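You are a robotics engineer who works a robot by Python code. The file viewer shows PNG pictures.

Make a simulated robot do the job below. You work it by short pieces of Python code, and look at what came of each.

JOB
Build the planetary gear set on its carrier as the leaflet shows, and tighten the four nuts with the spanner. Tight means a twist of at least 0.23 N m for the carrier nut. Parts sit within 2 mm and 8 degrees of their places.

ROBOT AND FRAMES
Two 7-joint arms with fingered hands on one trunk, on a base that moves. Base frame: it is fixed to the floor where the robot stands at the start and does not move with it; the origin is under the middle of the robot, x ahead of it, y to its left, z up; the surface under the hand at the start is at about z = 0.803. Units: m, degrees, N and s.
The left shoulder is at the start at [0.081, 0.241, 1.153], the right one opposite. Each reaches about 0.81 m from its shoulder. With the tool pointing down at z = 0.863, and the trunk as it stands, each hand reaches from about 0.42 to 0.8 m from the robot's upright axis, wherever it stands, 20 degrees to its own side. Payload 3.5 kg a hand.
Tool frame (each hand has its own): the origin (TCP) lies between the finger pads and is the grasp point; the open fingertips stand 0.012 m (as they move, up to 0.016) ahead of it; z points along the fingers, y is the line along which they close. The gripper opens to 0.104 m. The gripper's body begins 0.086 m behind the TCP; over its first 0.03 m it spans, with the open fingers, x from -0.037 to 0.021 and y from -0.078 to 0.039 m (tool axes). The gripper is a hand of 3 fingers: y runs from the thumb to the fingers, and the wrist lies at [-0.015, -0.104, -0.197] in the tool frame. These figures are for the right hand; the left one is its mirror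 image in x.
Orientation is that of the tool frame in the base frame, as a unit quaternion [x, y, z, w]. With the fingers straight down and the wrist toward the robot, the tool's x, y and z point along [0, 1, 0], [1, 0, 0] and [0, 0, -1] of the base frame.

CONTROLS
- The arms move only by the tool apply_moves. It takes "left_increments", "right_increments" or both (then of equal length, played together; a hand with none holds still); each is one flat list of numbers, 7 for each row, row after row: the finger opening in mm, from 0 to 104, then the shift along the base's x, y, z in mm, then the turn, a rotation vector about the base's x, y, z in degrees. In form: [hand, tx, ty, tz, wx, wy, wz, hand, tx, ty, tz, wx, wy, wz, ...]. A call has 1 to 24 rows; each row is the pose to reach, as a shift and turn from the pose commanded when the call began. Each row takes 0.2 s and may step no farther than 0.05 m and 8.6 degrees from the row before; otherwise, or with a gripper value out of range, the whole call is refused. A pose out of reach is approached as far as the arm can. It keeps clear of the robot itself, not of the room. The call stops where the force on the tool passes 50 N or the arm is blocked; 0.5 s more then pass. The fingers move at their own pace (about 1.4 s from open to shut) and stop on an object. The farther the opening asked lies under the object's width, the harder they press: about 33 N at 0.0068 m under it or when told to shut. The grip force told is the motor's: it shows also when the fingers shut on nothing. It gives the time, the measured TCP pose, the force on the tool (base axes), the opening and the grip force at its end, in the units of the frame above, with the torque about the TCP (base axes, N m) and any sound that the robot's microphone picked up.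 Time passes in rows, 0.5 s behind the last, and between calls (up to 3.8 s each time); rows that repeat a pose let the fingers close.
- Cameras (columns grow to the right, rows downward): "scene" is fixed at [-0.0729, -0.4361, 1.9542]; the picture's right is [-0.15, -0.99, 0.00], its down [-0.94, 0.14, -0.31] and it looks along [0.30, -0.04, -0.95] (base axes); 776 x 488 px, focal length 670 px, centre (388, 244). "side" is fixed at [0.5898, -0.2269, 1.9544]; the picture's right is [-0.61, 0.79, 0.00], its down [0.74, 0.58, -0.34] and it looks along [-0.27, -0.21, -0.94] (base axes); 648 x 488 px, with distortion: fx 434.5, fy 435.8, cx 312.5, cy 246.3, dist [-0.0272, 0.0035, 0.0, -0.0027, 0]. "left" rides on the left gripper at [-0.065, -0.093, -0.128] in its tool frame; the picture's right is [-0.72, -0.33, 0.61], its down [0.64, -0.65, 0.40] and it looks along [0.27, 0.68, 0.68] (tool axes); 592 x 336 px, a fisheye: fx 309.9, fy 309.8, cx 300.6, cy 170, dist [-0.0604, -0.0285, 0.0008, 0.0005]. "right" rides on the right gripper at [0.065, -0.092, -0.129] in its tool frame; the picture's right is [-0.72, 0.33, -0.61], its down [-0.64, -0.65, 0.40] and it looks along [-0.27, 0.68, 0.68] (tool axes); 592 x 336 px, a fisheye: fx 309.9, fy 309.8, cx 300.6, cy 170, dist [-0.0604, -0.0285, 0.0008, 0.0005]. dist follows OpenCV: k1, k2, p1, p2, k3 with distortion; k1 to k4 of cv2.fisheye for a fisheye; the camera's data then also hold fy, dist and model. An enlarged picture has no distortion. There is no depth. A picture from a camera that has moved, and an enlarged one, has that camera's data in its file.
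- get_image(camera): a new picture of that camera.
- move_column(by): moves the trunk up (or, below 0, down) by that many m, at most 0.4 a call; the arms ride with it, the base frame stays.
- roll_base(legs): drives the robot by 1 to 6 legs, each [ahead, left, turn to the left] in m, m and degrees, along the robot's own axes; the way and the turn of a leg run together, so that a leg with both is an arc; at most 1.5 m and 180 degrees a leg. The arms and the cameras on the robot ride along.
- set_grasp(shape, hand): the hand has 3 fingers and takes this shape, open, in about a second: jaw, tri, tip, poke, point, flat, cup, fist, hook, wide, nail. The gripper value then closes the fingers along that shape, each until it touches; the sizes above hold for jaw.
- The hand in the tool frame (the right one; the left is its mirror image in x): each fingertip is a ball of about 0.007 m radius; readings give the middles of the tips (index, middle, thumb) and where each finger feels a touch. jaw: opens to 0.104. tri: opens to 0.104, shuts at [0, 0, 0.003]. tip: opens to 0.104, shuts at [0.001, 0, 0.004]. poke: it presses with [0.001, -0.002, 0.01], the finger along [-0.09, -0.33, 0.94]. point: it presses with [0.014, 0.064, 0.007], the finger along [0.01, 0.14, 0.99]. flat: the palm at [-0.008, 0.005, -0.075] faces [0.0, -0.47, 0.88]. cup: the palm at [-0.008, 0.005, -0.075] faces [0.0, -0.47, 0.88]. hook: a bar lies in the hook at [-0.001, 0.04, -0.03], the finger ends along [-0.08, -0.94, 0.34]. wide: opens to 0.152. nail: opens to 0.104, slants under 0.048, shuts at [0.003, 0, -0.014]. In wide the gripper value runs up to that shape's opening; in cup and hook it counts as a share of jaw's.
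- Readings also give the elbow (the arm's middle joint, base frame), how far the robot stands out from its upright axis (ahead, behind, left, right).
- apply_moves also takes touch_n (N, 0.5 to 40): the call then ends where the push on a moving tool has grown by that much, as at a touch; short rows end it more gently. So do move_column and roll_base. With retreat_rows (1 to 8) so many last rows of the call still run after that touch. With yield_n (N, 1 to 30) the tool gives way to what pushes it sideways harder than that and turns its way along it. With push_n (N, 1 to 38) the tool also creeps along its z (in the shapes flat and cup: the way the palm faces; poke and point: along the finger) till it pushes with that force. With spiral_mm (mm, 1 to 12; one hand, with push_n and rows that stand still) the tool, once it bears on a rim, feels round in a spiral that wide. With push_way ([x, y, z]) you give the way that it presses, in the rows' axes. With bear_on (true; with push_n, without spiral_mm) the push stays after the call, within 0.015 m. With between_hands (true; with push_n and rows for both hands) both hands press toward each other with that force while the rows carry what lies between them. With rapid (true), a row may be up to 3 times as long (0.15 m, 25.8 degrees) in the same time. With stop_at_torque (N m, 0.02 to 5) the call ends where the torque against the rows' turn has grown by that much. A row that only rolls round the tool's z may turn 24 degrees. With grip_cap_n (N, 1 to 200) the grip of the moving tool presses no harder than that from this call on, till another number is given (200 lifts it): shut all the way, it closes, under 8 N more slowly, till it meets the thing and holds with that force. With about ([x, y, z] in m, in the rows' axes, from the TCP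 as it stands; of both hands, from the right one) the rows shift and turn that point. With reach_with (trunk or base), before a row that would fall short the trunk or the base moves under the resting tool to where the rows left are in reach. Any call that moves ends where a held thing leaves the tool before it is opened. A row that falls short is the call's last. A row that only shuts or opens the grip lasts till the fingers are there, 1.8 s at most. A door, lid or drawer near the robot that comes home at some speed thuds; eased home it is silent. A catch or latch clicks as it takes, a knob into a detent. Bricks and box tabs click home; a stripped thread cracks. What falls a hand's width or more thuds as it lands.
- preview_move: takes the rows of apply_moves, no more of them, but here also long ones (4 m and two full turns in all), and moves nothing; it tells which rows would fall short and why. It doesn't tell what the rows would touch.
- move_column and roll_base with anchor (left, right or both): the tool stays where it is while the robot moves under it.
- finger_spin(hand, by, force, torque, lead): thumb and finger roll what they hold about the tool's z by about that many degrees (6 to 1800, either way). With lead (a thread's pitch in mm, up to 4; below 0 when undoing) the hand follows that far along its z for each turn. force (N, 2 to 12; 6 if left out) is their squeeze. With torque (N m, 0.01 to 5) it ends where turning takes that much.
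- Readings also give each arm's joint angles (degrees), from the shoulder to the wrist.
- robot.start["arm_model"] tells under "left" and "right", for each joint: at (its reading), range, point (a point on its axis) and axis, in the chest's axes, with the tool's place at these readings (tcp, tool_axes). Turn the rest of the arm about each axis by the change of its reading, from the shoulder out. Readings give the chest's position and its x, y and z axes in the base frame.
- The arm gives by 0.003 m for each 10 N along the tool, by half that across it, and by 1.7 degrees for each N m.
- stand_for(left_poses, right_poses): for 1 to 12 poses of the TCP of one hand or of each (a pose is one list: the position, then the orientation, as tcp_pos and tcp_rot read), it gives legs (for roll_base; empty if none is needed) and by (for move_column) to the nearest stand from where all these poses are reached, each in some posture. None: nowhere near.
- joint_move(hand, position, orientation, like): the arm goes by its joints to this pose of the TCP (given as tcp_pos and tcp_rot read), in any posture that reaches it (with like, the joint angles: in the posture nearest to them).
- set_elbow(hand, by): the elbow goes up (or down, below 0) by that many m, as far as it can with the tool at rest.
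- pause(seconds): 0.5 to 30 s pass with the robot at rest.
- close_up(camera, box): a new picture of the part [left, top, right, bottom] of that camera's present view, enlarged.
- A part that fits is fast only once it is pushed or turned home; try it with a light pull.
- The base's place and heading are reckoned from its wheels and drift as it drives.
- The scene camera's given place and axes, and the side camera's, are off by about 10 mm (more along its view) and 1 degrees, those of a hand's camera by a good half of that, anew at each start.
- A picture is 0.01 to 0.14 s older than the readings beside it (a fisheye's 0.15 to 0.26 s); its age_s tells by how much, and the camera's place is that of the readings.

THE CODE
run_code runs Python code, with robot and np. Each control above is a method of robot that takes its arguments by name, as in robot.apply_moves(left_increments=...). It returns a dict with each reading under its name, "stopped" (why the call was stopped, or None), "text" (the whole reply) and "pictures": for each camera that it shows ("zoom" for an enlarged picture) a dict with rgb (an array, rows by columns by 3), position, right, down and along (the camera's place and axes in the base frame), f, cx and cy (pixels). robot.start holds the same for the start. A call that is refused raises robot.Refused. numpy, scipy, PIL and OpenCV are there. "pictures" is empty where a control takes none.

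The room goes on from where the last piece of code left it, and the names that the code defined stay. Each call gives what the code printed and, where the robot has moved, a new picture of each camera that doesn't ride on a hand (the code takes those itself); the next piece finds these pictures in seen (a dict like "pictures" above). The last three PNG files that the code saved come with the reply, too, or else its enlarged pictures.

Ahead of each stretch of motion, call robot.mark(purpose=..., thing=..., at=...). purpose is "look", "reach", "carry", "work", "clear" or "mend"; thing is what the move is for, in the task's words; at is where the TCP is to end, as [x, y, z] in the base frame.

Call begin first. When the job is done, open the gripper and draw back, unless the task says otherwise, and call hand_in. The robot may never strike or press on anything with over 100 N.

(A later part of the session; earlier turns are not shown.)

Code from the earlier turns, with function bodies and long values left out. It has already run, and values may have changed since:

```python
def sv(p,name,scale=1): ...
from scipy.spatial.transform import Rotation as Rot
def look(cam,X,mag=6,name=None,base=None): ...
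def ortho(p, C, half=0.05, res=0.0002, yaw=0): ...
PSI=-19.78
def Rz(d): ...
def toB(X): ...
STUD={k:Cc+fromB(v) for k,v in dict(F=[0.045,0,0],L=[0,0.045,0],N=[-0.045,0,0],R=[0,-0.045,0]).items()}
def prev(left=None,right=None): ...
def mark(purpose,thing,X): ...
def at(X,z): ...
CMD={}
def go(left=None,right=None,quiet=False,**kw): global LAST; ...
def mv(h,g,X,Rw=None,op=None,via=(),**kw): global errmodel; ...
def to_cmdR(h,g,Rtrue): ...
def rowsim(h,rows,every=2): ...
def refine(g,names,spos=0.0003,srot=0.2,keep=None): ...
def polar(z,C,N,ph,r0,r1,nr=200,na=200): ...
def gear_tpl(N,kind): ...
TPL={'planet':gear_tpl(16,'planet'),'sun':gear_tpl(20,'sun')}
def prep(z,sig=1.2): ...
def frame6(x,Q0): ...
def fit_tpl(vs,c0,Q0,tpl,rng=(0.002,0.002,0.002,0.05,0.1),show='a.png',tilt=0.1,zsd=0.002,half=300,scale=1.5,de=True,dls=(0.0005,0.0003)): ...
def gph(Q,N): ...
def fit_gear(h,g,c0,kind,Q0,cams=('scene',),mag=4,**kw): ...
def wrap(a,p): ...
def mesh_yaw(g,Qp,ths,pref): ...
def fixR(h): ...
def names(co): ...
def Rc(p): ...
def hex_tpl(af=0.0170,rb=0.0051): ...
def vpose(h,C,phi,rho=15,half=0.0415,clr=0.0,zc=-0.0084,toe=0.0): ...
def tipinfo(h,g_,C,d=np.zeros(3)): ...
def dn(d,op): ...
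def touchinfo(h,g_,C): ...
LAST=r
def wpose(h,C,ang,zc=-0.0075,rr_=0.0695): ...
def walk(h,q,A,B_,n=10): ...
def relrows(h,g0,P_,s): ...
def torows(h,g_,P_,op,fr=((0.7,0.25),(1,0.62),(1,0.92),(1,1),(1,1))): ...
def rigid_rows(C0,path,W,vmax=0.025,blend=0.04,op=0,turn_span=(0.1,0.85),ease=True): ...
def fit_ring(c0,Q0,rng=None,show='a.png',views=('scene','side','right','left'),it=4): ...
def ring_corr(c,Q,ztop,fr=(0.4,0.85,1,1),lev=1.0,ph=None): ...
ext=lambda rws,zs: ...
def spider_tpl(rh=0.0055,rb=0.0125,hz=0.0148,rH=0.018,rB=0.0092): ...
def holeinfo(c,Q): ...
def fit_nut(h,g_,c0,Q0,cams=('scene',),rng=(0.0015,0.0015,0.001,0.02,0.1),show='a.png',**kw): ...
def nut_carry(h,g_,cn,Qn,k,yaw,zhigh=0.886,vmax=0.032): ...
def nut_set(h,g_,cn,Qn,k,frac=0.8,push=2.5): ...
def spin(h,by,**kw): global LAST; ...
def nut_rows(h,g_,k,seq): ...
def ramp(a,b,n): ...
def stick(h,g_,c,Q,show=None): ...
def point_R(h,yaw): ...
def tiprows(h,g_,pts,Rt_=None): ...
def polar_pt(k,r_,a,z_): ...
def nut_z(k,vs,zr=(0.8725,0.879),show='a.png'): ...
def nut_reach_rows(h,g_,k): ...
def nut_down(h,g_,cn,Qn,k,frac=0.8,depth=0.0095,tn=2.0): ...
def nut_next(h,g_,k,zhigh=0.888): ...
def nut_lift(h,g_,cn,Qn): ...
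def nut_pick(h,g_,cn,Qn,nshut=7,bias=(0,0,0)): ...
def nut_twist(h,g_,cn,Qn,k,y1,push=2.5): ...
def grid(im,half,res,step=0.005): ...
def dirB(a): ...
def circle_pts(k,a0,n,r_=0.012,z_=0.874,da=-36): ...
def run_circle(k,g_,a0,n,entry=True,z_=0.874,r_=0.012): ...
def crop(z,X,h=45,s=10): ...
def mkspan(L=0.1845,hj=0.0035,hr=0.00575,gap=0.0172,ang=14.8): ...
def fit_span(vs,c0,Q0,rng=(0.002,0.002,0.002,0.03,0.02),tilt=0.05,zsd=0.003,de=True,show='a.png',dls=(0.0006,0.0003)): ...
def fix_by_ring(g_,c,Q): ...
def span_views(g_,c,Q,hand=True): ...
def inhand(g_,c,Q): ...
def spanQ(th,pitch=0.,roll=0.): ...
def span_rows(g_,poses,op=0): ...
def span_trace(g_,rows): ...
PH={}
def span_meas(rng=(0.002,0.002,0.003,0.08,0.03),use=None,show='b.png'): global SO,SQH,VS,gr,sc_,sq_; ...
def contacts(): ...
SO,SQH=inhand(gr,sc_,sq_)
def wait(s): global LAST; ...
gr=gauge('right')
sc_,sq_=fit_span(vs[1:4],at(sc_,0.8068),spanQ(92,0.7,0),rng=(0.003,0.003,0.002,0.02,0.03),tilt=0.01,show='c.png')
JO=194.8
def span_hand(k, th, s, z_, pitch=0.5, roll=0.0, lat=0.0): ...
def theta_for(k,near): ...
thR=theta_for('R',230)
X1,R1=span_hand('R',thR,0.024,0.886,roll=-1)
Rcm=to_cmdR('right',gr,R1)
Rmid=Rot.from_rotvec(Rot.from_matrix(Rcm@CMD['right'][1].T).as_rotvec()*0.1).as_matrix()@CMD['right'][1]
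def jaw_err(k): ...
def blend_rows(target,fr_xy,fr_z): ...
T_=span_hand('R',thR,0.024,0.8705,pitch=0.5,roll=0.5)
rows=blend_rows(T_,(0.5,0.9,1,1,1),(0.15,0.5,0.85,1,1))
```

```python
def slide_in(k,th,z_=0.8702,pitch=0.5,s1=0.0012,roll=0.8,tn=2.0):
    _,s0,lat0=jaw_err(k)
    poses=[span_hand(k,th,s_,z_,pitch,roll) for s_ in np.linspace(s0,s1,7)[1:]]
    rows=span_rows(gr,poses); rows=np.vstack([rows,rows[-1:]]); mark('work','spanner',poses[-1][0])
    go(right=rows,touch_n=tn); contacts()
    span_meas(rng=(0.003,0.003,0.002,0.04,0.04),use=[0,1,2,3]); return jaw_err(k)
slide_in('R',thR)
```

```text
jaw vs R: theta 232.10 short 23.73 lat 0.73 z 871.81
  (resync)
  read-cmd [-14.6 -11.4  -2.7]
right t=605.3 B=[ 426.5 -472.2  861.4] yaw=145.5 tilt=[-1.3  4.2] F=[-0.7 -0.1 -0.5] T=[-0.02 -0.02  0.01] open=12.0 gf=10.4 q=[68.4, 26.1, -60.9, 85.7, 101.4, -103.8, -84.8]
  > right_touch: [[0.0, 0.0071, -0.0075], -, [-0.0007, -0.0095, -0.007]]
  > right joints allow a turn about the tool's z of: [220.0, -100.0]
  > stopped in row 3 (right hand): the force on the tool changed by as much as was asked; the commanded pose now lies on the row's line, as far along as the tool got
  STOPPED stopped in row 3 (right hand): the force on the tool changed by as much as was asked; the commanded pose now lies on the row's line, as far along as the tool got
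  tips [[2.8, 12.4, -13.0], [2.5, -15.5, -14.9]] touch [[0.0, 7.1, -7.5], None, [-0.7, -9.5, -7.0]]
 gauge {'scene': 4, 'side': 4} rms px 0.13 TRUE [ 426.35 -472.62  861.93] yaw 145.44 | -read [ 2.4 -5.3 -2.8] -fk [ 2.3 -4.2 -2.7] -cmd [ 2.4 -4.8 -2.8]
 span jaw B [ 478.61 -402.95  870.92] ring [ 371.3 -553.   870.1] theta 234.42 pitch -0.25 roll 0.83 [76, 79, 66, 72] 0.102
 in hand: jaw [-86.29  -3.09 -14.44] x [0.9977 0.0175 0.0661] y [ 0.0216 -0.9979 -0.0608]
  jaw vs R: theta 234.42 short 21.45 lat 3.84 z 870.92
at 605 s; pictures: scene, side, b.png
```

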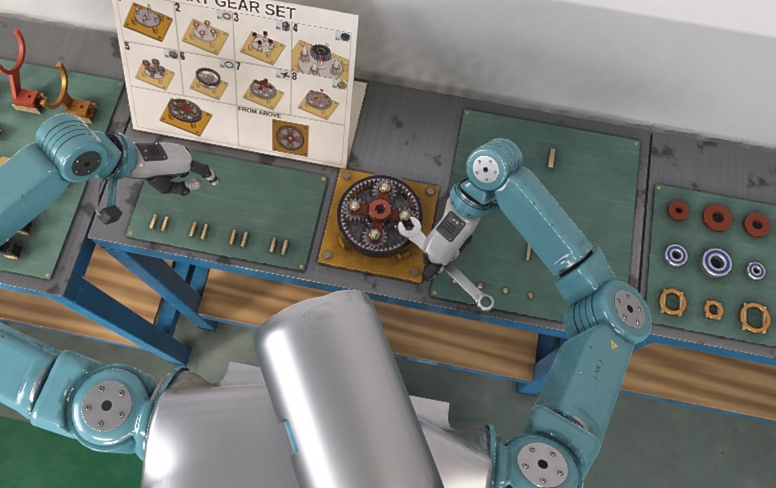

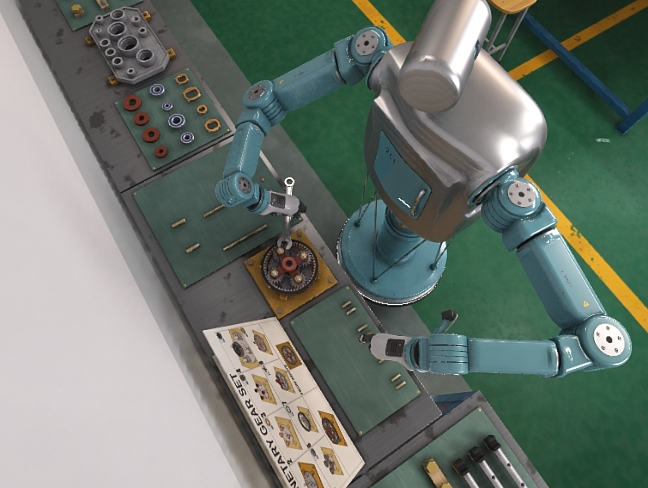

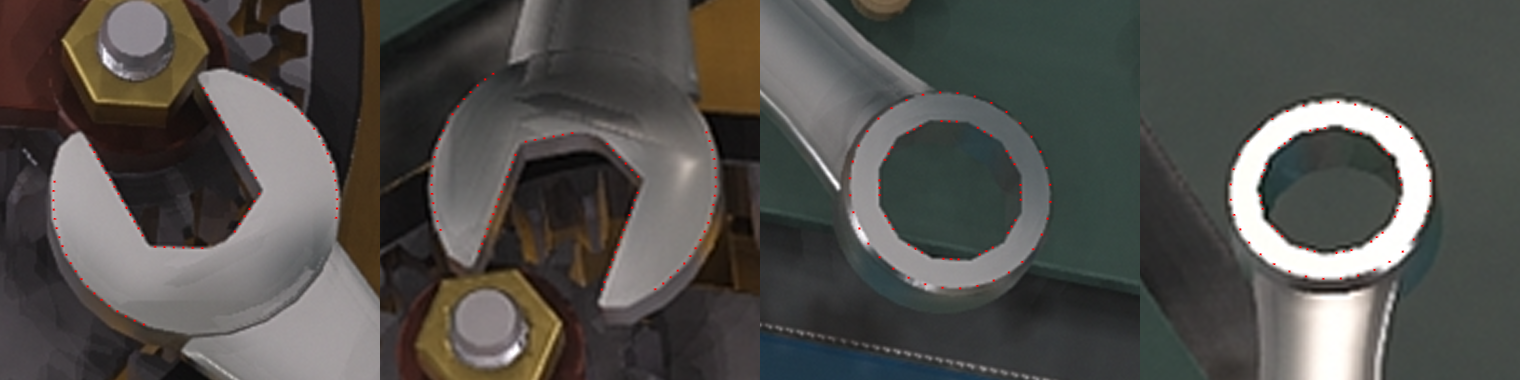

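```python
fixR('right')
def slide_in(k,th,z_=0.8702,pitch=0.5,s1=0.0012,roll=0.8,tn=3.0,lat=-0.0009):
    _,s0,lat0=jaw_err(k)
    poses=([span_hand(k,th,s0,z_,pitch,roll,lat)] if abs(lat0-lat)>0.0015 else [])
    poses+=[span_hand(k,th,s_,z_,pitch,roll,lat*min(1,s_/0.012)) for s_ in np.linspace(s0,s1,7)[1:]]
    rows=span_rows(gr,poses); rows=np.vstack([rows,rows[-1:]]); mark('work','spanner',poses[-1][0])
    go(right=rows,touch_n=tn); contacts()
    span_meas(rng=(0.003,0.003,0.002,0.04,0.04),use=[0,1,2,3]); return jaw_err(k)
slide_in('R',thR)
```

```text
jaw vs R: theta 234.42 short 21.45 lat 3.84 z 870.92
  (resync)
  read-cmd [-13.1 -10.9   2.2]
right t=606.5 B=[ 428.6 -471.5  864.1] yaw=143.1 tilt=[-1.8  4.9] F=[ 0.7  0.2 -2. ] T=[ 0.01 -0.01  0.01] open=12.0 gf=9.9 q=[70.4, 26.8, -63.8, 85.1, 103.5, -101.3, -83.2]
  > right_touch: [[-0.0014, 0.007, -0.0071], -, [-0.0003, -0.0105, -0.0083]]
  > right joints allow a turn about the tool's z of: [220.0, -110.0]
  > stopped in row 4 (right hand): the force on the tool changed by as much as was asked; the commanded pose now lies on the row's line, as far along as the tool got
  STOPPED stopped in row 4 (right hand): the force on the tool changed by as much as was asked; the commanded pose now lies on the row's line, as far along as the tool got
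  tips [[4.2, 13.7, -12.5], [2.5, -15.5, -14.9]] touch [[-1.4, 7.0, -7.1], None, [-0.3, -10.5, -8.3]]
 gauge {'scene': 4, 'side': 4} rms px 0.15 TRUE [ 428.16 -471.41  863.44] yaw 143.05 | -read [ 2.1 -4.9 -3.9] -fk [ 2.4 -4.6 -2.9] -cmd [ 2.3 -4.7 -3.4]
 span jaw B [ 482.43 -403.43  871.07] ring [ 370.5 -550.1  873.1] theta 232.65 pitch 0.62 roll 0.90 [71, 78, 67, 72] 0.096
 in hand: jaw [-86.1   -2.12 -14.43] x [0.9977 0.0075 0.0668] y [ 0.0118 -0.9978 -0.0649]
  jaw vs R: theta 232.65 short 18.83 lat 0.45 z 871.07
at 607 s; pictures: scene, side, b.png
```

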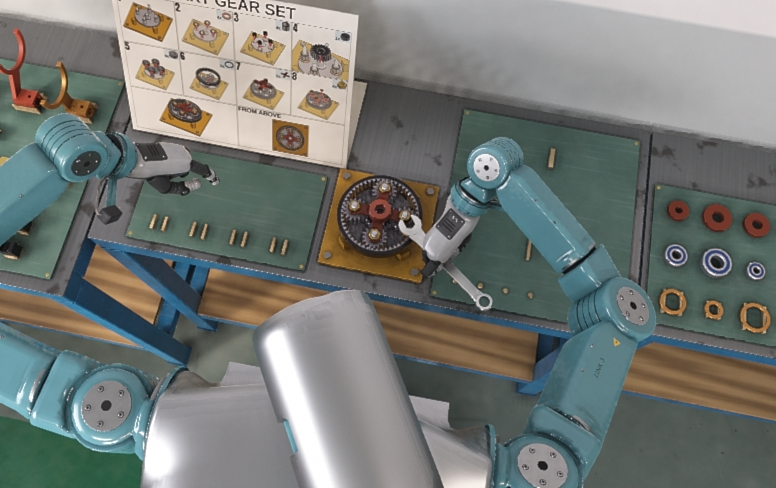

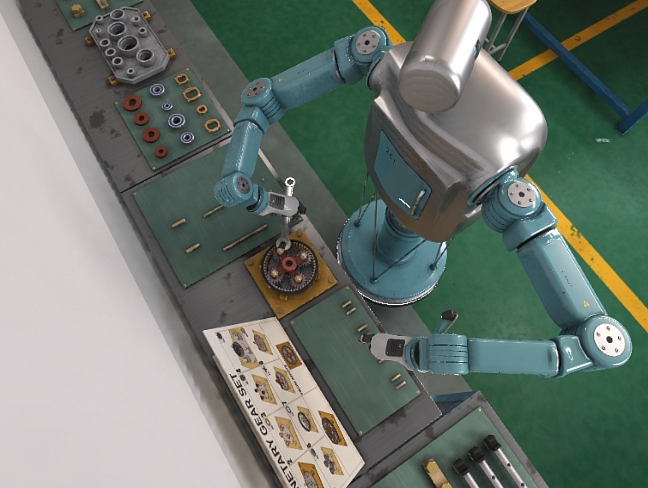

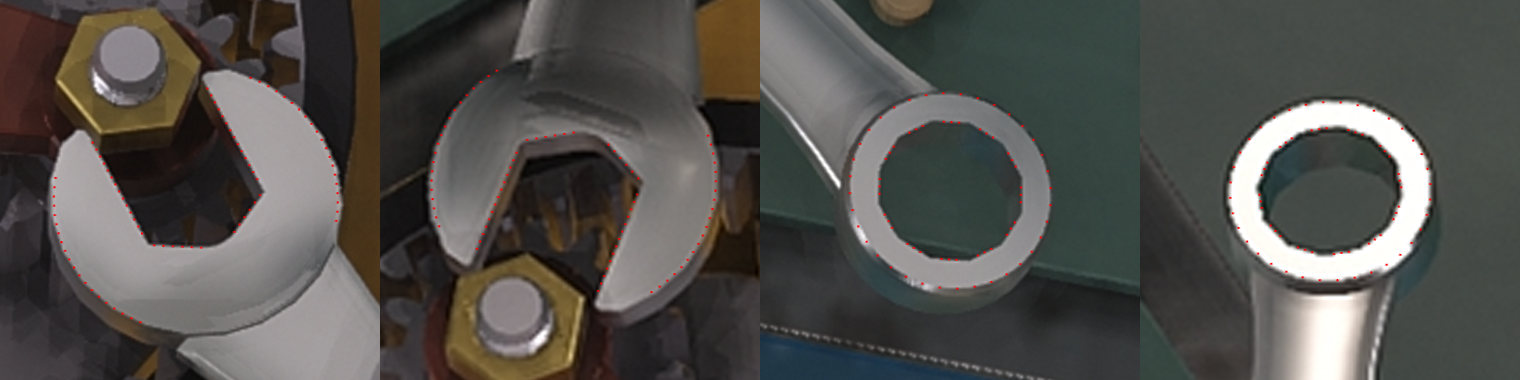

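```python
def nut_phase(k,ph0,rng=0.2,cams=('scene','side')):
    c,Q,q=fit_tpl([look(cm,STUD[k]) for cm in cams],at(STUD[k],0.8732),Rz(PSI+ph0),(TPL['nut'][0][:54],TPL['nut'][1][:54]),rng=(0.0003,0.0003,0.0003,0.001,rng),show=None,tilt=0.002,zsd=0.0005,dls=(0.0006,0.0004))
    print(' nut',k,np.round(toB(c-STUD[k])*1e3,2),'phase',round(gph(Q,6),2),q); return gph(Q,6)
nut_phase('R',PH['R'])
Cc=at(STUD['R']-0.008*dirB(thR-JO),0.8738)
sv(np.hstack([grid(ortho(look(cm,STUD['R']),Cc,0.02,0.00005,PSI+thR-JO),0.02,0.00005) for cm in('scene','side')]),'a.png')
```

```text
nut R [-0.11  0.1  -6.09] phase 19.22 ([54, 54], 0.081)
at 607 s; pictures: a.png
```

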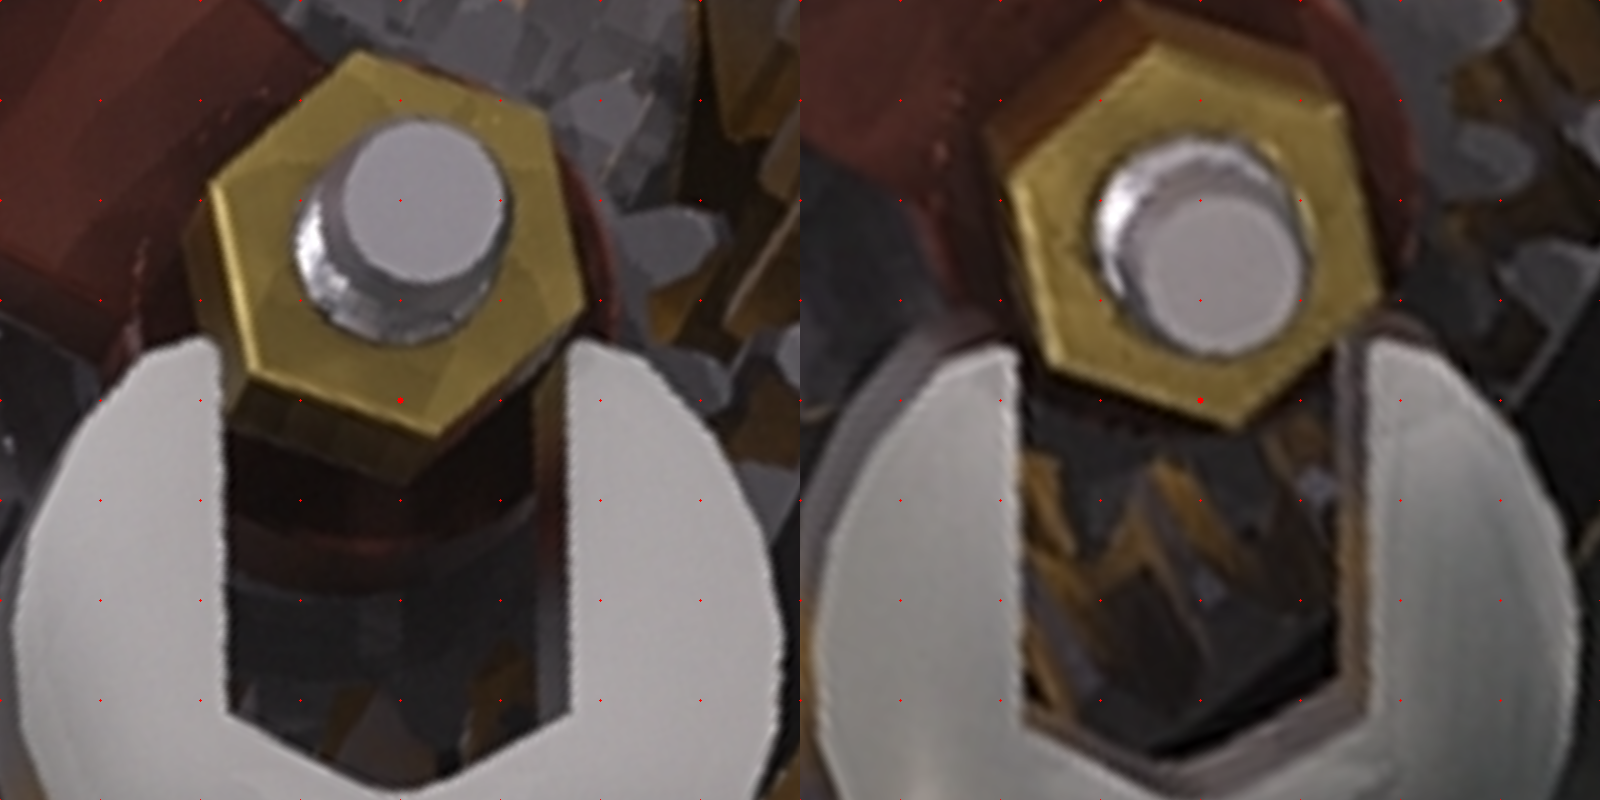

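```python
fixR('right'); thR2=241.5
th0,s0,lat0=jaw_err('R')
poses=[span_hand('R',th0+(thR2-th0)*a,s0+(0.0235-s0)*b,0.8705,0.5,0.8,lat0+(-0.002-lat0)*a) for a,b in((0.1,0.6),(0.5,1),(0.9,1),(1,1),(1,1))]
rows=span_rows(gr,poses); rowsim('right',rows,4); prev(right=rows)
mark('mend','spanner',poses[-1][0]); go(right=rows); span_meas(rng=(0.003,0.003,0.002,0.04,0.05),use=[0,1,2,3]); jaw_err('R'); nut_phase('R',19)
```

```text
jaw vs R: theta 232.65 short 18.83 lat 0.45 z 871.07
   [  70   27  -64   85  104 -102  -84] [ 0.34 -0.71  1.03] 0.0
   [  73   25  -65   79  103 -107  -93] [ 0.35 -0.7   1.04] 0.0
5 rows: every row is in reach
right fingertips at the last pose, as now bent (base frame): [[0.237, -0.594, 0.88], [0.261, -0.596, 0.924], [0.257, -0.614, 0.881]]
  read-cmd [-1.   1.4  1.1]
right t=607.7 B=[ 438.9 -485.   864.1] yaw=151.5 tilt=[-2.   4.9] F=[ 0.5 -0.5 -2. ] T=[-0.    0.01  0.01] open=12.0 gf=10.0 q=[75.3, 26.0, -70.0, 79.4, 106.8, -104.0, -94.0]
  > right_touch: [[-0.0019, 0.0085, -0.0073], -, [-0.0001, -0.0101, -0.0067]]
  > right joints allow a turn about the tool's z of: [240.0, -90.0]
 gauge {'scene': 4, 'side': 4} rms px 0.15 TRUE [ 438.95 -485.28  862.71] yaw 151.6 | -read [ 2.4 -5.  -4.6] -fk [ 2.4 -4.  -3.2] -cmd [ 1.4 -3.6 -3.5]
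 span jaw B [ 482.4  -409.83  871.13] ring [ 393.6 -571.5  871.8] theta 241.21 pitch 0.20 roll 0.78 [77, 77, 65, 69] 0.103
 in hand: jaw [-86.19  -1.85 -14.82] x [0.9976 0.0069 0.0693] y [ 0.0118 -0.9975 -0.07  ]
  jaw vs R: theta 241.21 short 23.22 lat -1.14 z 871.13
 nut R [-0.1   0.1  -6.16] phase 18.79 ([54, 54], 0.089)
at 608 s; pictures: scene, side, b.png
```

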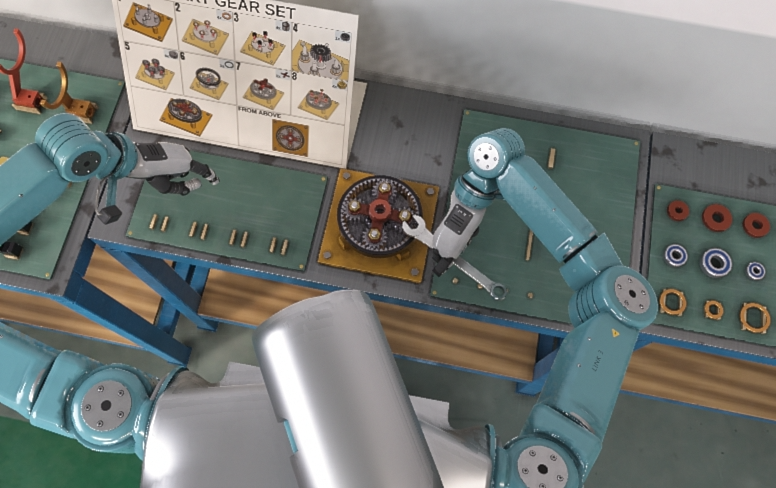

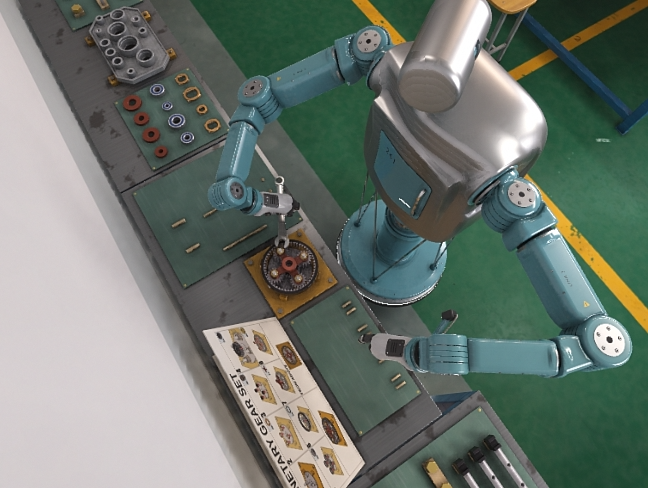

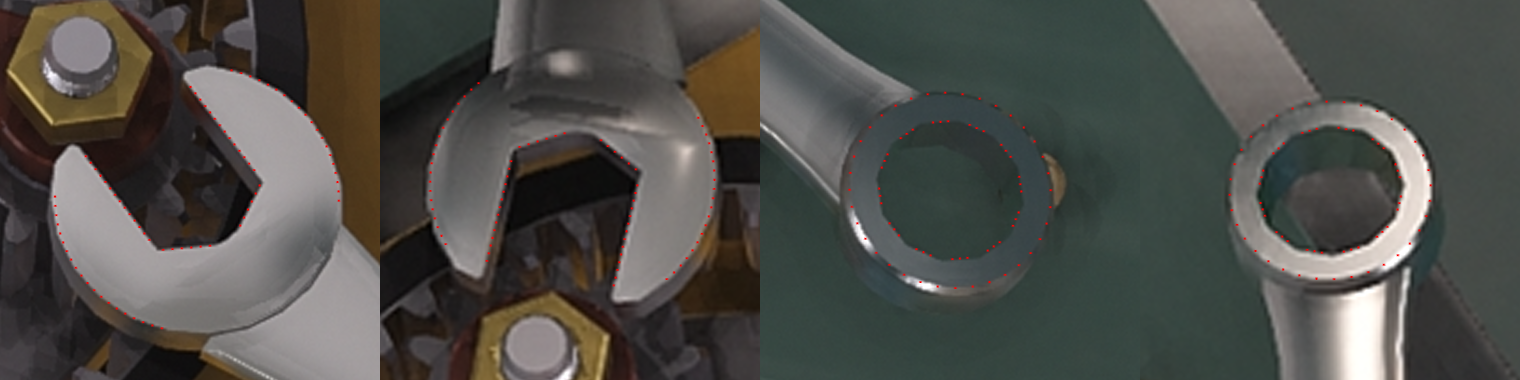

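```python
def slide_in(k,th,z_=0.8702,pitch=0.5,s1=0.0012,roll=0.8,tn=3.0,lat=-0.002):
    _,s0,lat0=jaw_err(k)
    ss=[s0-0.001 if abs(lat0-lat)>0.0015 else None,0.0205,0.018,0.015,0.011,0.007,0.0035,s1]; ss=[s_ for s_ in ss if s_ is not None and s_<s0]
    poses=[span_hand(k,th,s_,z_,pitch,roll,lat*np.clip((s_-0.004)/0.011,0.15,1)) for s_ in ss]
    rows=span_rows(gr,poses); rows=np.vstack([rows,rows[-1:]]); mark('work','spanner',poses[-1][0])
    go(right=rows,touch_n=tn); contacts()
    if LAST['stopped']: fixR('right')
    span_meas(rng=(0.003,0.003,0.002,0.04,0.04),use=[0,1,2,3]); return jaw_err(k)
slide_in('R',242.0); nut_phase('R',17,0.3)
```

```text
jaw vs R: theta 241.21 short 23.22 lat -1.14 z 871.13
  read-cmd [-1.3 -1.2 -1.1]
right t=609.4 B=[ 454.3 -471.6  861.4] yaw=152.5 tilt=[-2.6  5.3] F=[ 0.1 -0.2 -0.6] T=[ 0.01 -0.04  0.02] open=11.9 gf=10.6 q=[79.2, 21.7, -74.9, 71.8, 108.8, -103.3, -97.6]
  > right_touch: [[-0.0007, 0.0077, -0.0073], -, [-0.0015, -0.0099, -0.0069]]
  > right joints allow a turn about the tool's z of: [240.0, -90.0]
  tips [[4.2, 13.7, -12.5], [2.5, -15.5, -14.9]] touch [[-0.7, 7.7, -7.3], None, [-1.5, -9.9, -6.9]]
 gauge {'scene': 4, 'side': 4} rms px 0.19 TRUE [ 454.19 -471.62  861.89] yaw 152.52 | -read [ 2.3 -4.7 -2.8] -fk [ 2.  -4.4 -2.4] -cmd [ 1.1 -5.9 -3.9]
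 span jaw B [ 495.3  -394.98  869.58] ring [ 411.6 -559.4  871.4] theta 243.02 pitch 0.56 roll 1.34 [77, 74, 63, 62] 0.111
 in hand: jaw [-86.04  -0.64 -14.86] x [ 0.9974 -0.0082  0.0719] y [-0.0022 -0.9966 -0.0825]
  jaw vs R: theta 243.02 short 3.57 lat -0.13 z 869.58
 nut R [-0.05  0.07 -6.12] phase 18.68 ([54, 53], 0.083)
at 609 s; pictures: scene, side, b.png
```

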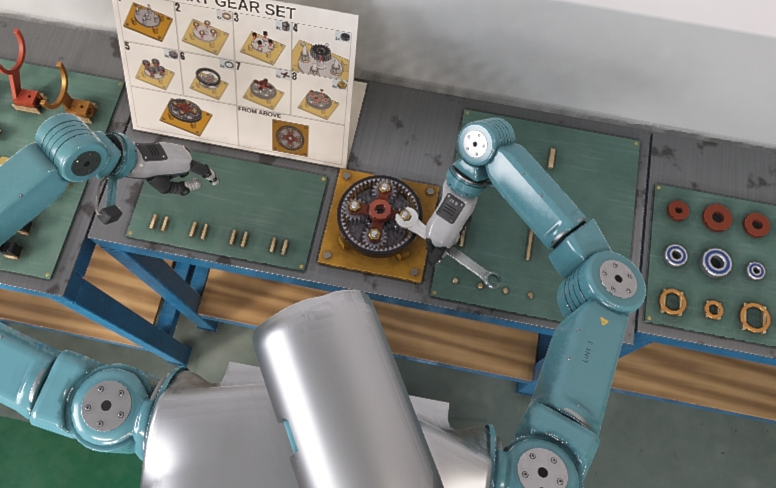

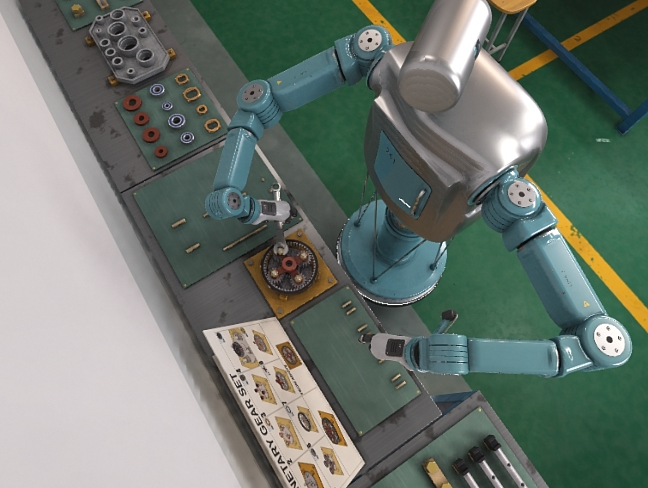

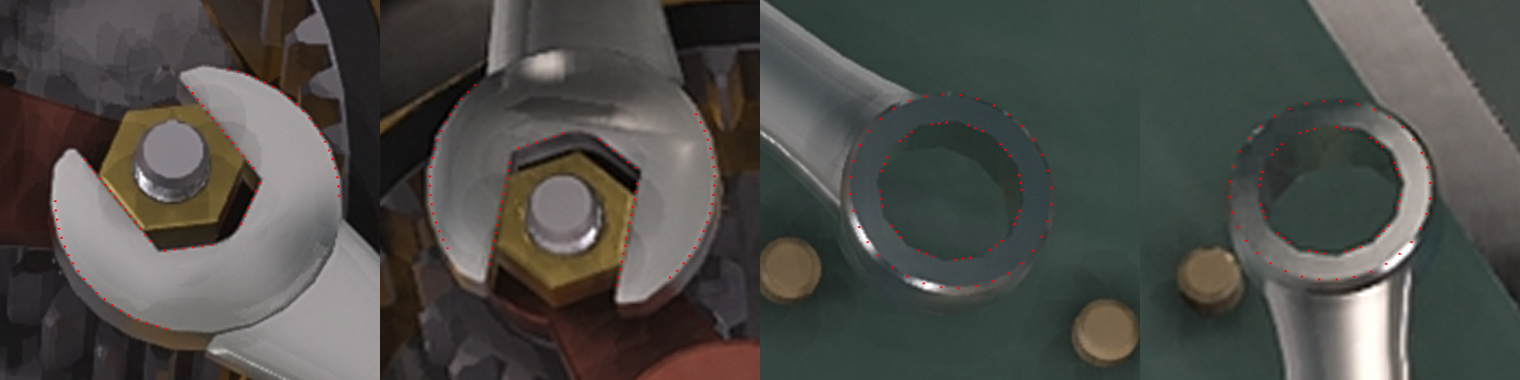

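```python
print(LAST.get('right_mean force'))
def turn_rows(k,dths,ds=0.,dz=0.):
    """turn the hand about stud k, from the last gauge"""
    poses=[]; th,s,lat=jaw_err(k); n=len(dths)
    for i,a in enumerate(dths):
        Q=Rz(a); b=min(1,(i+1)/3); X_=STUD[k]+Q@(gr['tcp']-STUD[k]+ds*b*dirB(th-JO))+[0,0,dz*b]; poses.append((X_,Q@gr['Rt']))
    return span_rows(gr,poses),poses[-1][0]
def nut_torque(k,key='right_mean force'):
    F=np.array(LAST[key] if key in LAST else LAST['right_wrist_force']); T=np.array(LAST['right_ft_torque']); r_=gr['tcp']-STUD[k]
    th=np.degrees(np.arctan2(*toB(r_)[[1,0]])); 
    print(f"  force tang {F@dirB(th+90):.2f} radial {F@dirB(th):.2f} z {F[2]:.2f}; r x F {np.cross(r_,F)[2]:.3f} + T {T[2]:.2f} = {np.cross(r_,F)[2]+T[2]:.3f} N m")
    return np.cross(r_,F)[2]+T[2]
rows,Xe=turn_rows('R',-1.5*np.arange(1,21),ds=0.0012,dz=0.0005); rowsim('right',rows,10)
mark('work','nut',Xe); go(right=rows,touch_n=1.5); contacts()
if LAST['stopped']: fixR('right')
span_meas(rng=(0.003,0.003,0.002,0.04,0.06),use=[0,1,2,3]); th,_,_=jaw_err('R'); nut_phase('R',th-44.8,0.15); nut_torque('R')
```

```text
None
  jaw vs R: theta 243.02 short 3.57 lat -0.13 z 869.58
   [  79   22  -75   73  109 -102  -96] [ 0.36 -0.69  1.06] 0.0
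   [ 76  28 -73  84 109 -92 -80] [ 0.35 -0.71  1.05] 0.0
   [ 74  32 -72  93 106 -81 -65] [ 0.34 -0.73  1.04] 0.0
  (resync)
  read-cmd [ 10.6 -16.5  -0.5]
right t=612.7 B=[ 433.3 -453.9  862.6] yaw=133.8 tilt=[-0.6  5.6] F=[ 0.5 -0.5 -2.2] T=[-0.02 -0.01 -0.01] open=11.8 gf=9.9 q=[74.8, 28.8, -71.3, 85.6, 108.3, -90.2, -77.3]
  > right_touch: [[-0.0015, 0.0073, -0.0079], -, [-0.0007, -0.0096, -0.0066]]
  > right joints allow a turn about the tool's z of: [220.0, -110.0]
  > stopped in row 14 (right hand): the force on the tool changed by as much as was asked; the commanded pose now lies on the row's line, as far along as the tool got
  STOPPED stopped in row 14 (right hand): the force on the tool changed by as much as was asked; the commanded pose now lies on the row's line, as far along as the tool got
  tips [[2.9, 13.1, -13.2], [2.5, -15.5, -14.9]] touch [[-1.5, 7.3, -7.9], None, [-0.7, -9.6, -6.6]]
 gauge {'scene': 4, 'side': 4} rms px 0.13 TRUE [ 433.55 -453.67  862.27] yaw 133.7 | -read [ 2.8 -4.9 -3.6] -fk [ 1.9 -4.8 -3.3] -cmd [ 2.3 -4.8 -3.5]
 span jaw B [ 496.33 -393.24  869.05] ring [ 366.3 -524.1  872.4] theta 225.19 pitch 1.02 roll 2.52 [69, 78, 69, 72] 0.114
 in hand: jaw [-86.35   0.71 -13.44] x [ 0.998  -0.0249  0.0577] y [-0.0187 -0.9943 -0.1045]
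  jaw vs R: theta 225.19 short 1.59 lat -0.24 z 869.05
 nut R [ 0.1  -0.07 -6.19] phase 0.63 ([51, 44], 0.103)
  force tang 0.67 radial -0.03 z -2.20; r x F 0.059 + T -0.01 = 0.049 N m
at 613 s; pictures: scene, side, b.png
```

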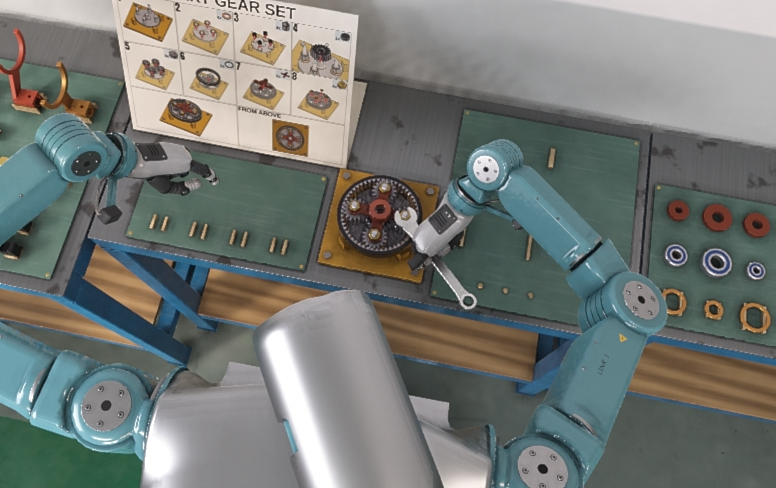

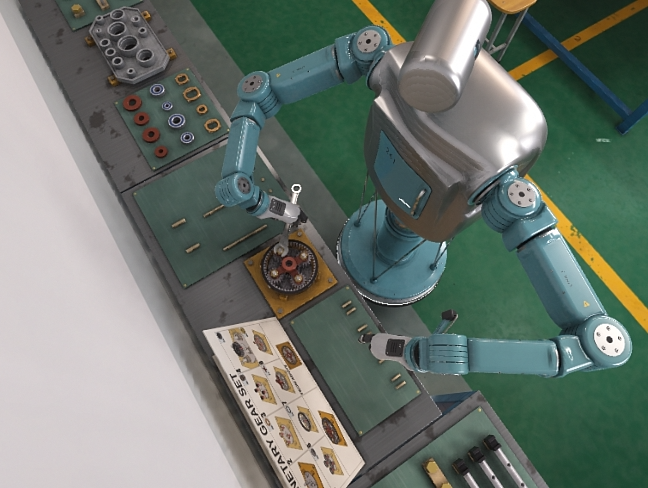

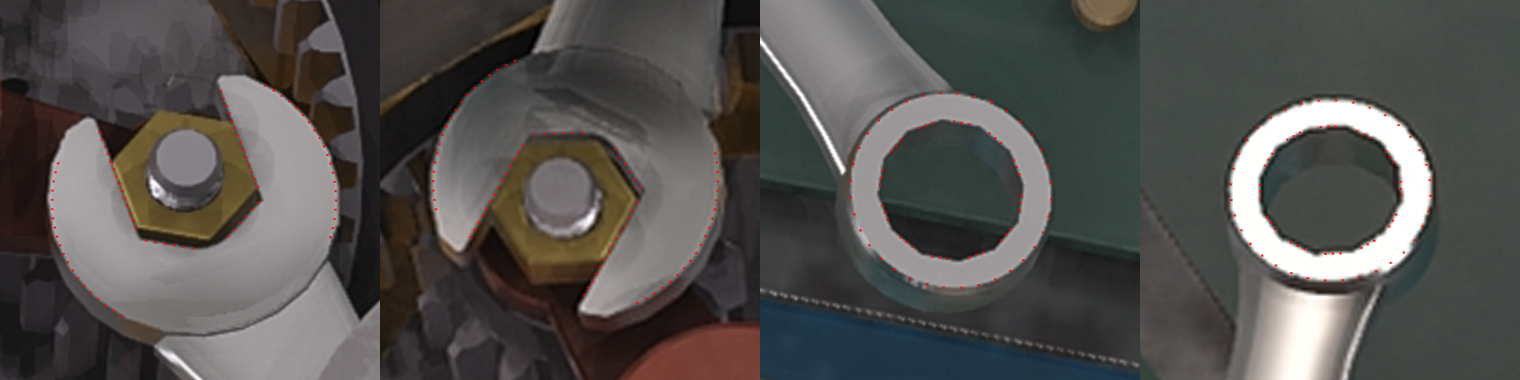

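```python
def turn_more(k,deg,step=1.0,tn=4.5,still=3,**kw):
    n=int(np.ceil(deg/step)); a=list(-deg*np.arange(1,n+1)/n)+[-deg]*still
    rows,Xe=turn_rows(k,a,**kw); rows[n:]=rows[n-1]
    mark('work','nut',Xe); go(right=rows,touch_n=tn); contacts()
    if LAST['stopped']: fixR('right')
    span_meas(rng=(0.003,0.003,0.002,0.04,0.04),use=[0,1,2,3]); th,_,_=jaw_err(k); ph=nut_phase(k,th-44.8,0.12); print('  mean' ,LAST.get('right_mean force')); return nut_torque(k)
turn_more('R',5.0)
```

```text
jaw vs R: theta 225.19 short 1.59 lat -0.24 z 869.05
  read-cmd [0.1 0.2 0.9]
right t=614.5 B=[ 428.7 -448.   863.4] yaw=128.0 tilt=[-0.1  5.6] F=[-0.3 -0.1 -1.6] T=[ 0.02 -0.02  0.02] open=11.4 gf=10.0 q=[73.5, 30.7, -70.6, 89.5, 107.3, -86.1, -71.2]
  > right_touch: [[-0.0009, 0.0072, -0.0066], -, [-0.001, -0.0089, -0.0085]]
  > right joints allow a turn about the tool's z of: [210.0, -120.0]
  tips [[2.9, 13.1, -13.2], [1.9, -14.4, -14.9]] touch [[-0.9, 7.2, -6.6], None, [-1.0, -8.9, -8.5]]
 gauge {'scene': 4, 'side': 4} rms px 0.18 TRUE [ 428.33 -448.04  862.32] yaw 128.11 | -read [ 2.2 -5.3 -4.4] -fk [ 2.3 -4.6 -3.1] -cmd [ 2.2 -5.1 -3.5]
 span jaw B [ 496.23 -393.16  868.99] ring [ 355.2 -512.   872.6] theta 220.12 pitch 1.13 roll 3.30 [70, 78, 69, 72] 0.121
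 in hand: jaw [-86.53   1.66 -13.31] x [ 0.9979 -0.0338  0.0557] y [-0.027  -0.9925 -0.1189]
  jaw vs R: theta 220.12 short 1.62 lat -0.26 z 868.99
 nut R [ 0.05 -0.02 -6.22] phase -3.67 ([50, 48], 0.101)
  mean [-0.2, -0.84, -1.37]
  force tang 0.73 radial 0.46 z -1.37; r x F 0.065 + T 0.02 = 0.085 N m
at 614 s; pictures: scene, side, b.png
```

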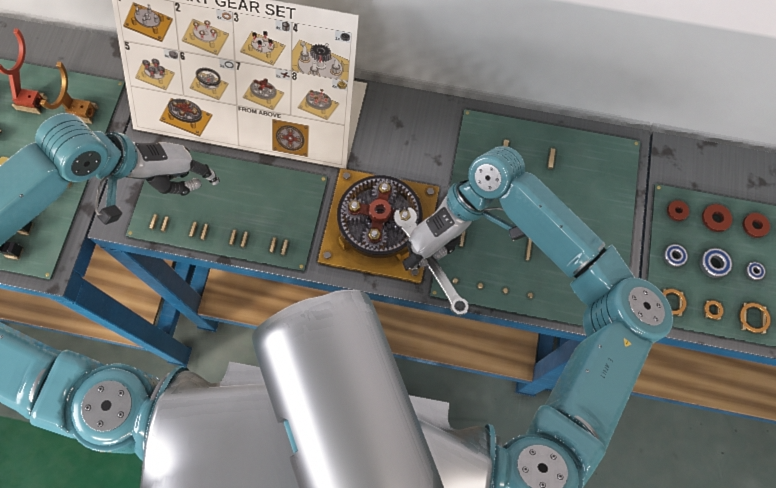

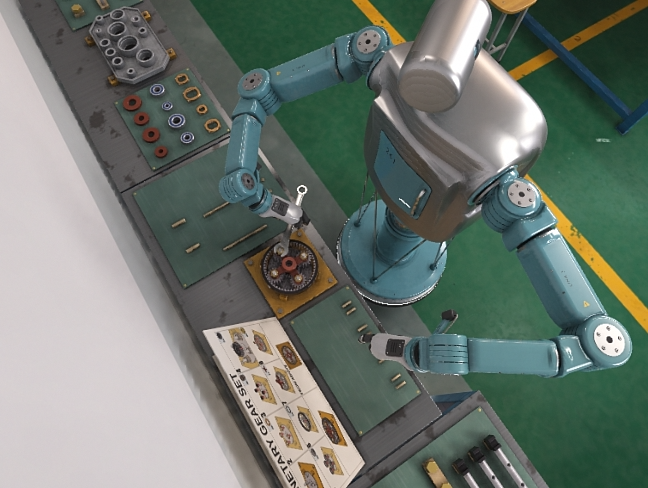

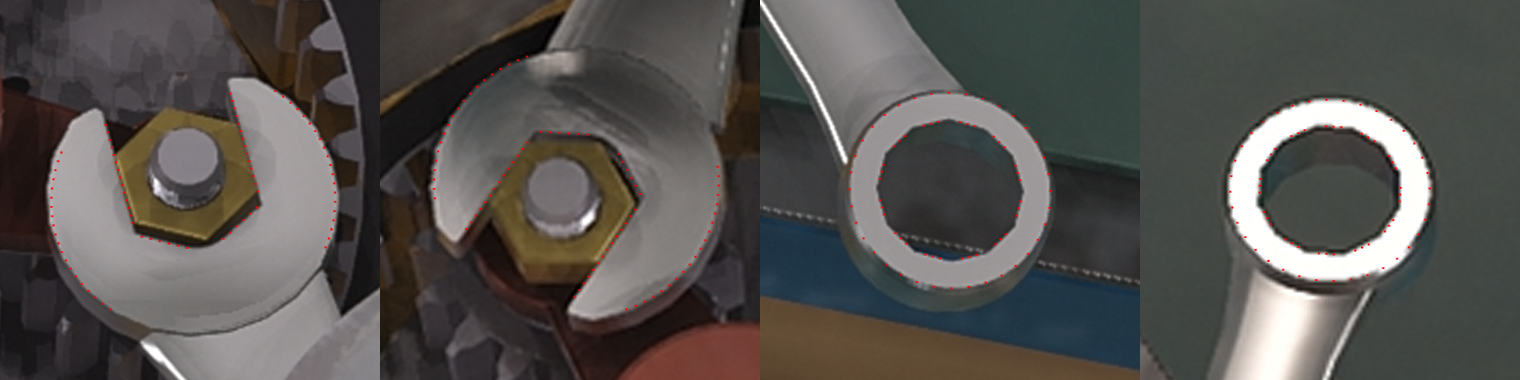

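```python
turn_more('R',32.0,step=1.6,tn=2.8,still=3,dz=0.0005)
```

```text
jaw vs R: theta 220.12 short 1.62 lat -0.26 z 868.99
  read-cmd [2.2 0.9 0.6]
right t=619.2 B=[ 411.7 -402.1  863.5] yaw=96.1 tilt=[3. 5.] F=[-0.6 -0.7 -2.2] T=[0.01 0.05 0.04] open=11.6 gf=9.8 q=[69.7, 36.4, -71.3, 108.1, 91.4, -63.6, -31.5]
  > right_touch: [[-0.0012, 0.0083, -0.0075], -, [-0.0003, -0.0105, -0.0071]]
  > right joints allow a turn about the tool's z of: [170.0, -160.0]
  tips [[3.6, 13.8, -13.3], [3.7, -14.9, -14.9]] touch [[-1.2, 8.3, -7.5], None, [-0.3, -10.5, -7.1]]
 gauge {'scene': 4, 'side': 4} rms px 0.18 TRUE [ 410.72 -402.92  864.1 ] yaw 96.16 | -read [ 1.3 -6.9 -2.9] -fk [ 1.6 -5.7 -3.1] -cmd [ 3.5 -6.  -2.3]
 span jaw B [ 495.94 -392.06  869.27] ring [ 313.6 -419.5  875.1] theta 188.57 pitch 1.82 roll 2.44 [45, 79, 71, 71] 0.11
 in hand: jaw [-85.22   1.96 -11.82] x [ 0.9982 -0.04    0.0445] y [-0.035  -0.9937 -0.1062]
  jaw vs R: theta 188.57 short 1.65 lat -0.01 z 869.27
 nut R [-0.1   0.12 -6.03] phase 25.64 ([45, 42], 0.08)
  mean [-0.74, -1.67, -1.61]
  force tang 1.79 radial 0.35 z -1.61; r x F 0.157 + T 0.04 = 0.197 N m
at 619 s; pictures: scene, side, b.png
```

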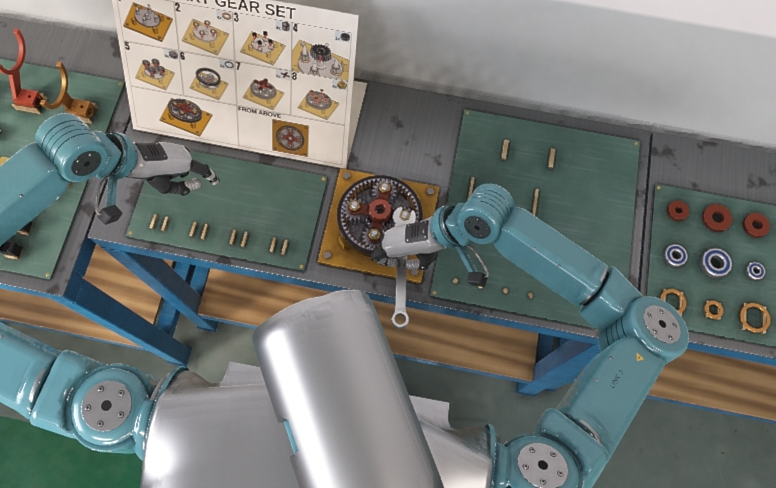

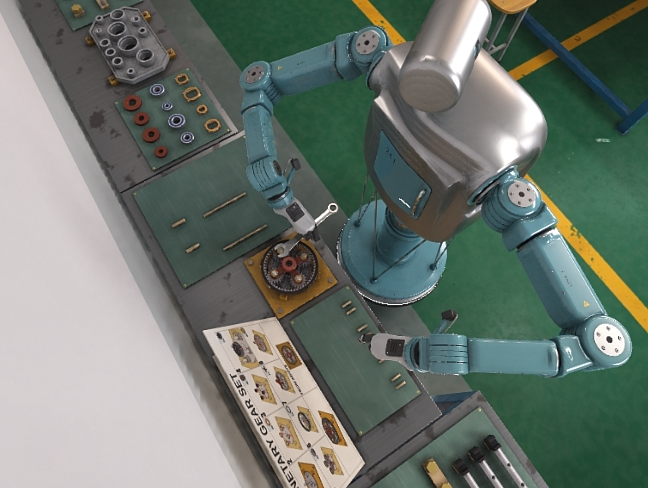

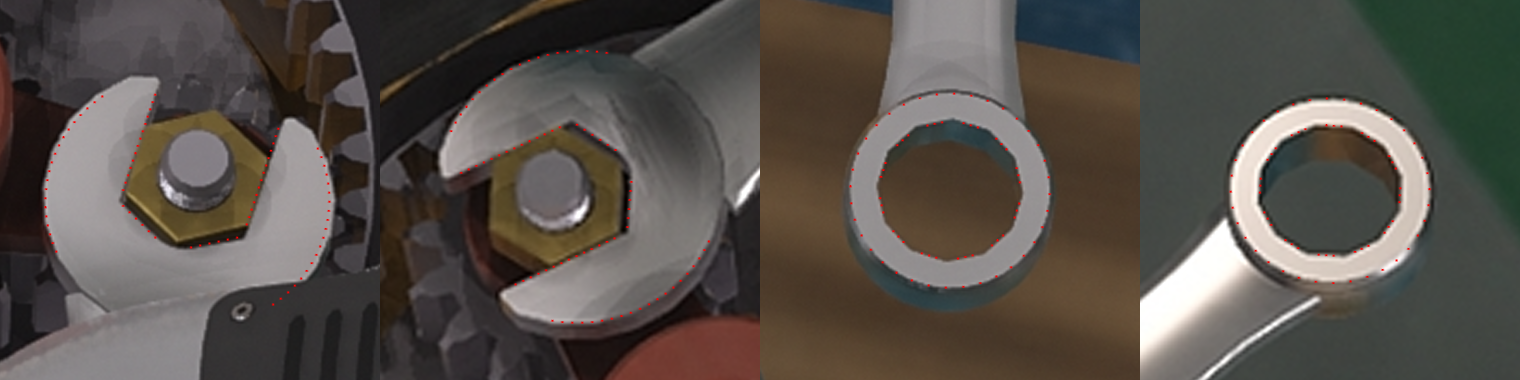

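```python
turn_more('R',28.0,step=2.0,tn=3.0,still=5)
```

```text
jaw vs R: theta 188.57 short 1.65 lat -0.01 z 869.27
  (resync)
  read-cmd [ -5.4 -38.3   1.1]
right t=620.3 B=[ 409.5 -398.8  864.2] yaw=94.0 tilt=[3.2 4.8] F=[ 0.3  0.7 -1.2] T=[-0.    0.03  0.05] open=11.7 gf=10.5 q=[69.4, 36.5, -71.5, 109.1, 89.6, -62.6, -28.5]
  > right_touch: [[-0.001, 0.0081, -0.0083], -, [0.0008, -0.0102, -0.0064]]
  > right joints allow a turn about the tool's z of: [170.0, -160.0]
  > stopped in row 3 (right hand): the force on the tool changed by as much as was asked; the commanded pose now lies on the row's line, as far along as the tool got
  STOPPED stopped in row 3 (right hand): the force on the tool changed by as much as was asked; the commanded pose now lies on the row's line, as far along as the tool got
  tips [[3.6, 13.8, -13.3], [3.7, -14.9, -14.9]] touch [[-1.0, 8.1, -8.3], None, [0.8, -10.2, -6.4]]
 gauge {'scene': 4, 'side': 4} rms px 0.09 TRUE [ 410.07 -399.26  863.93] yaw 93.95 | -read [ 2.8 -6.6 -3.7] -fk [ 2.3 -5.1 -2.3] -cmd [ 2.5 -5.8 -3. ]
 span jaw B [ 495.83 -391.96  869.23] ring [ 312.5 -411.7  874.7] theta 186.16 pitch 1.71 roll 1.90 [48, 79, 70, 71] 0.109
 in hand: jaw [-85.37   1.7  -12.09] x [ 0.9982 -0.0367  0.048 ] y [-0.0319 -0.9947 -0.0974]
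  jaw vs R: theta 186.16 short 1.77 lat 0.00 z 869.23
 nut R [-0.1   0.13 -6.08] phase 22.78 ([45, 49], 0.083)
  mean None
  force tang -0.71 radial -0.33 z -1.20; r x F -0.062 + T 0.05 = -0.012 N m
at 620 s; pictures: scene, side, b.png
```

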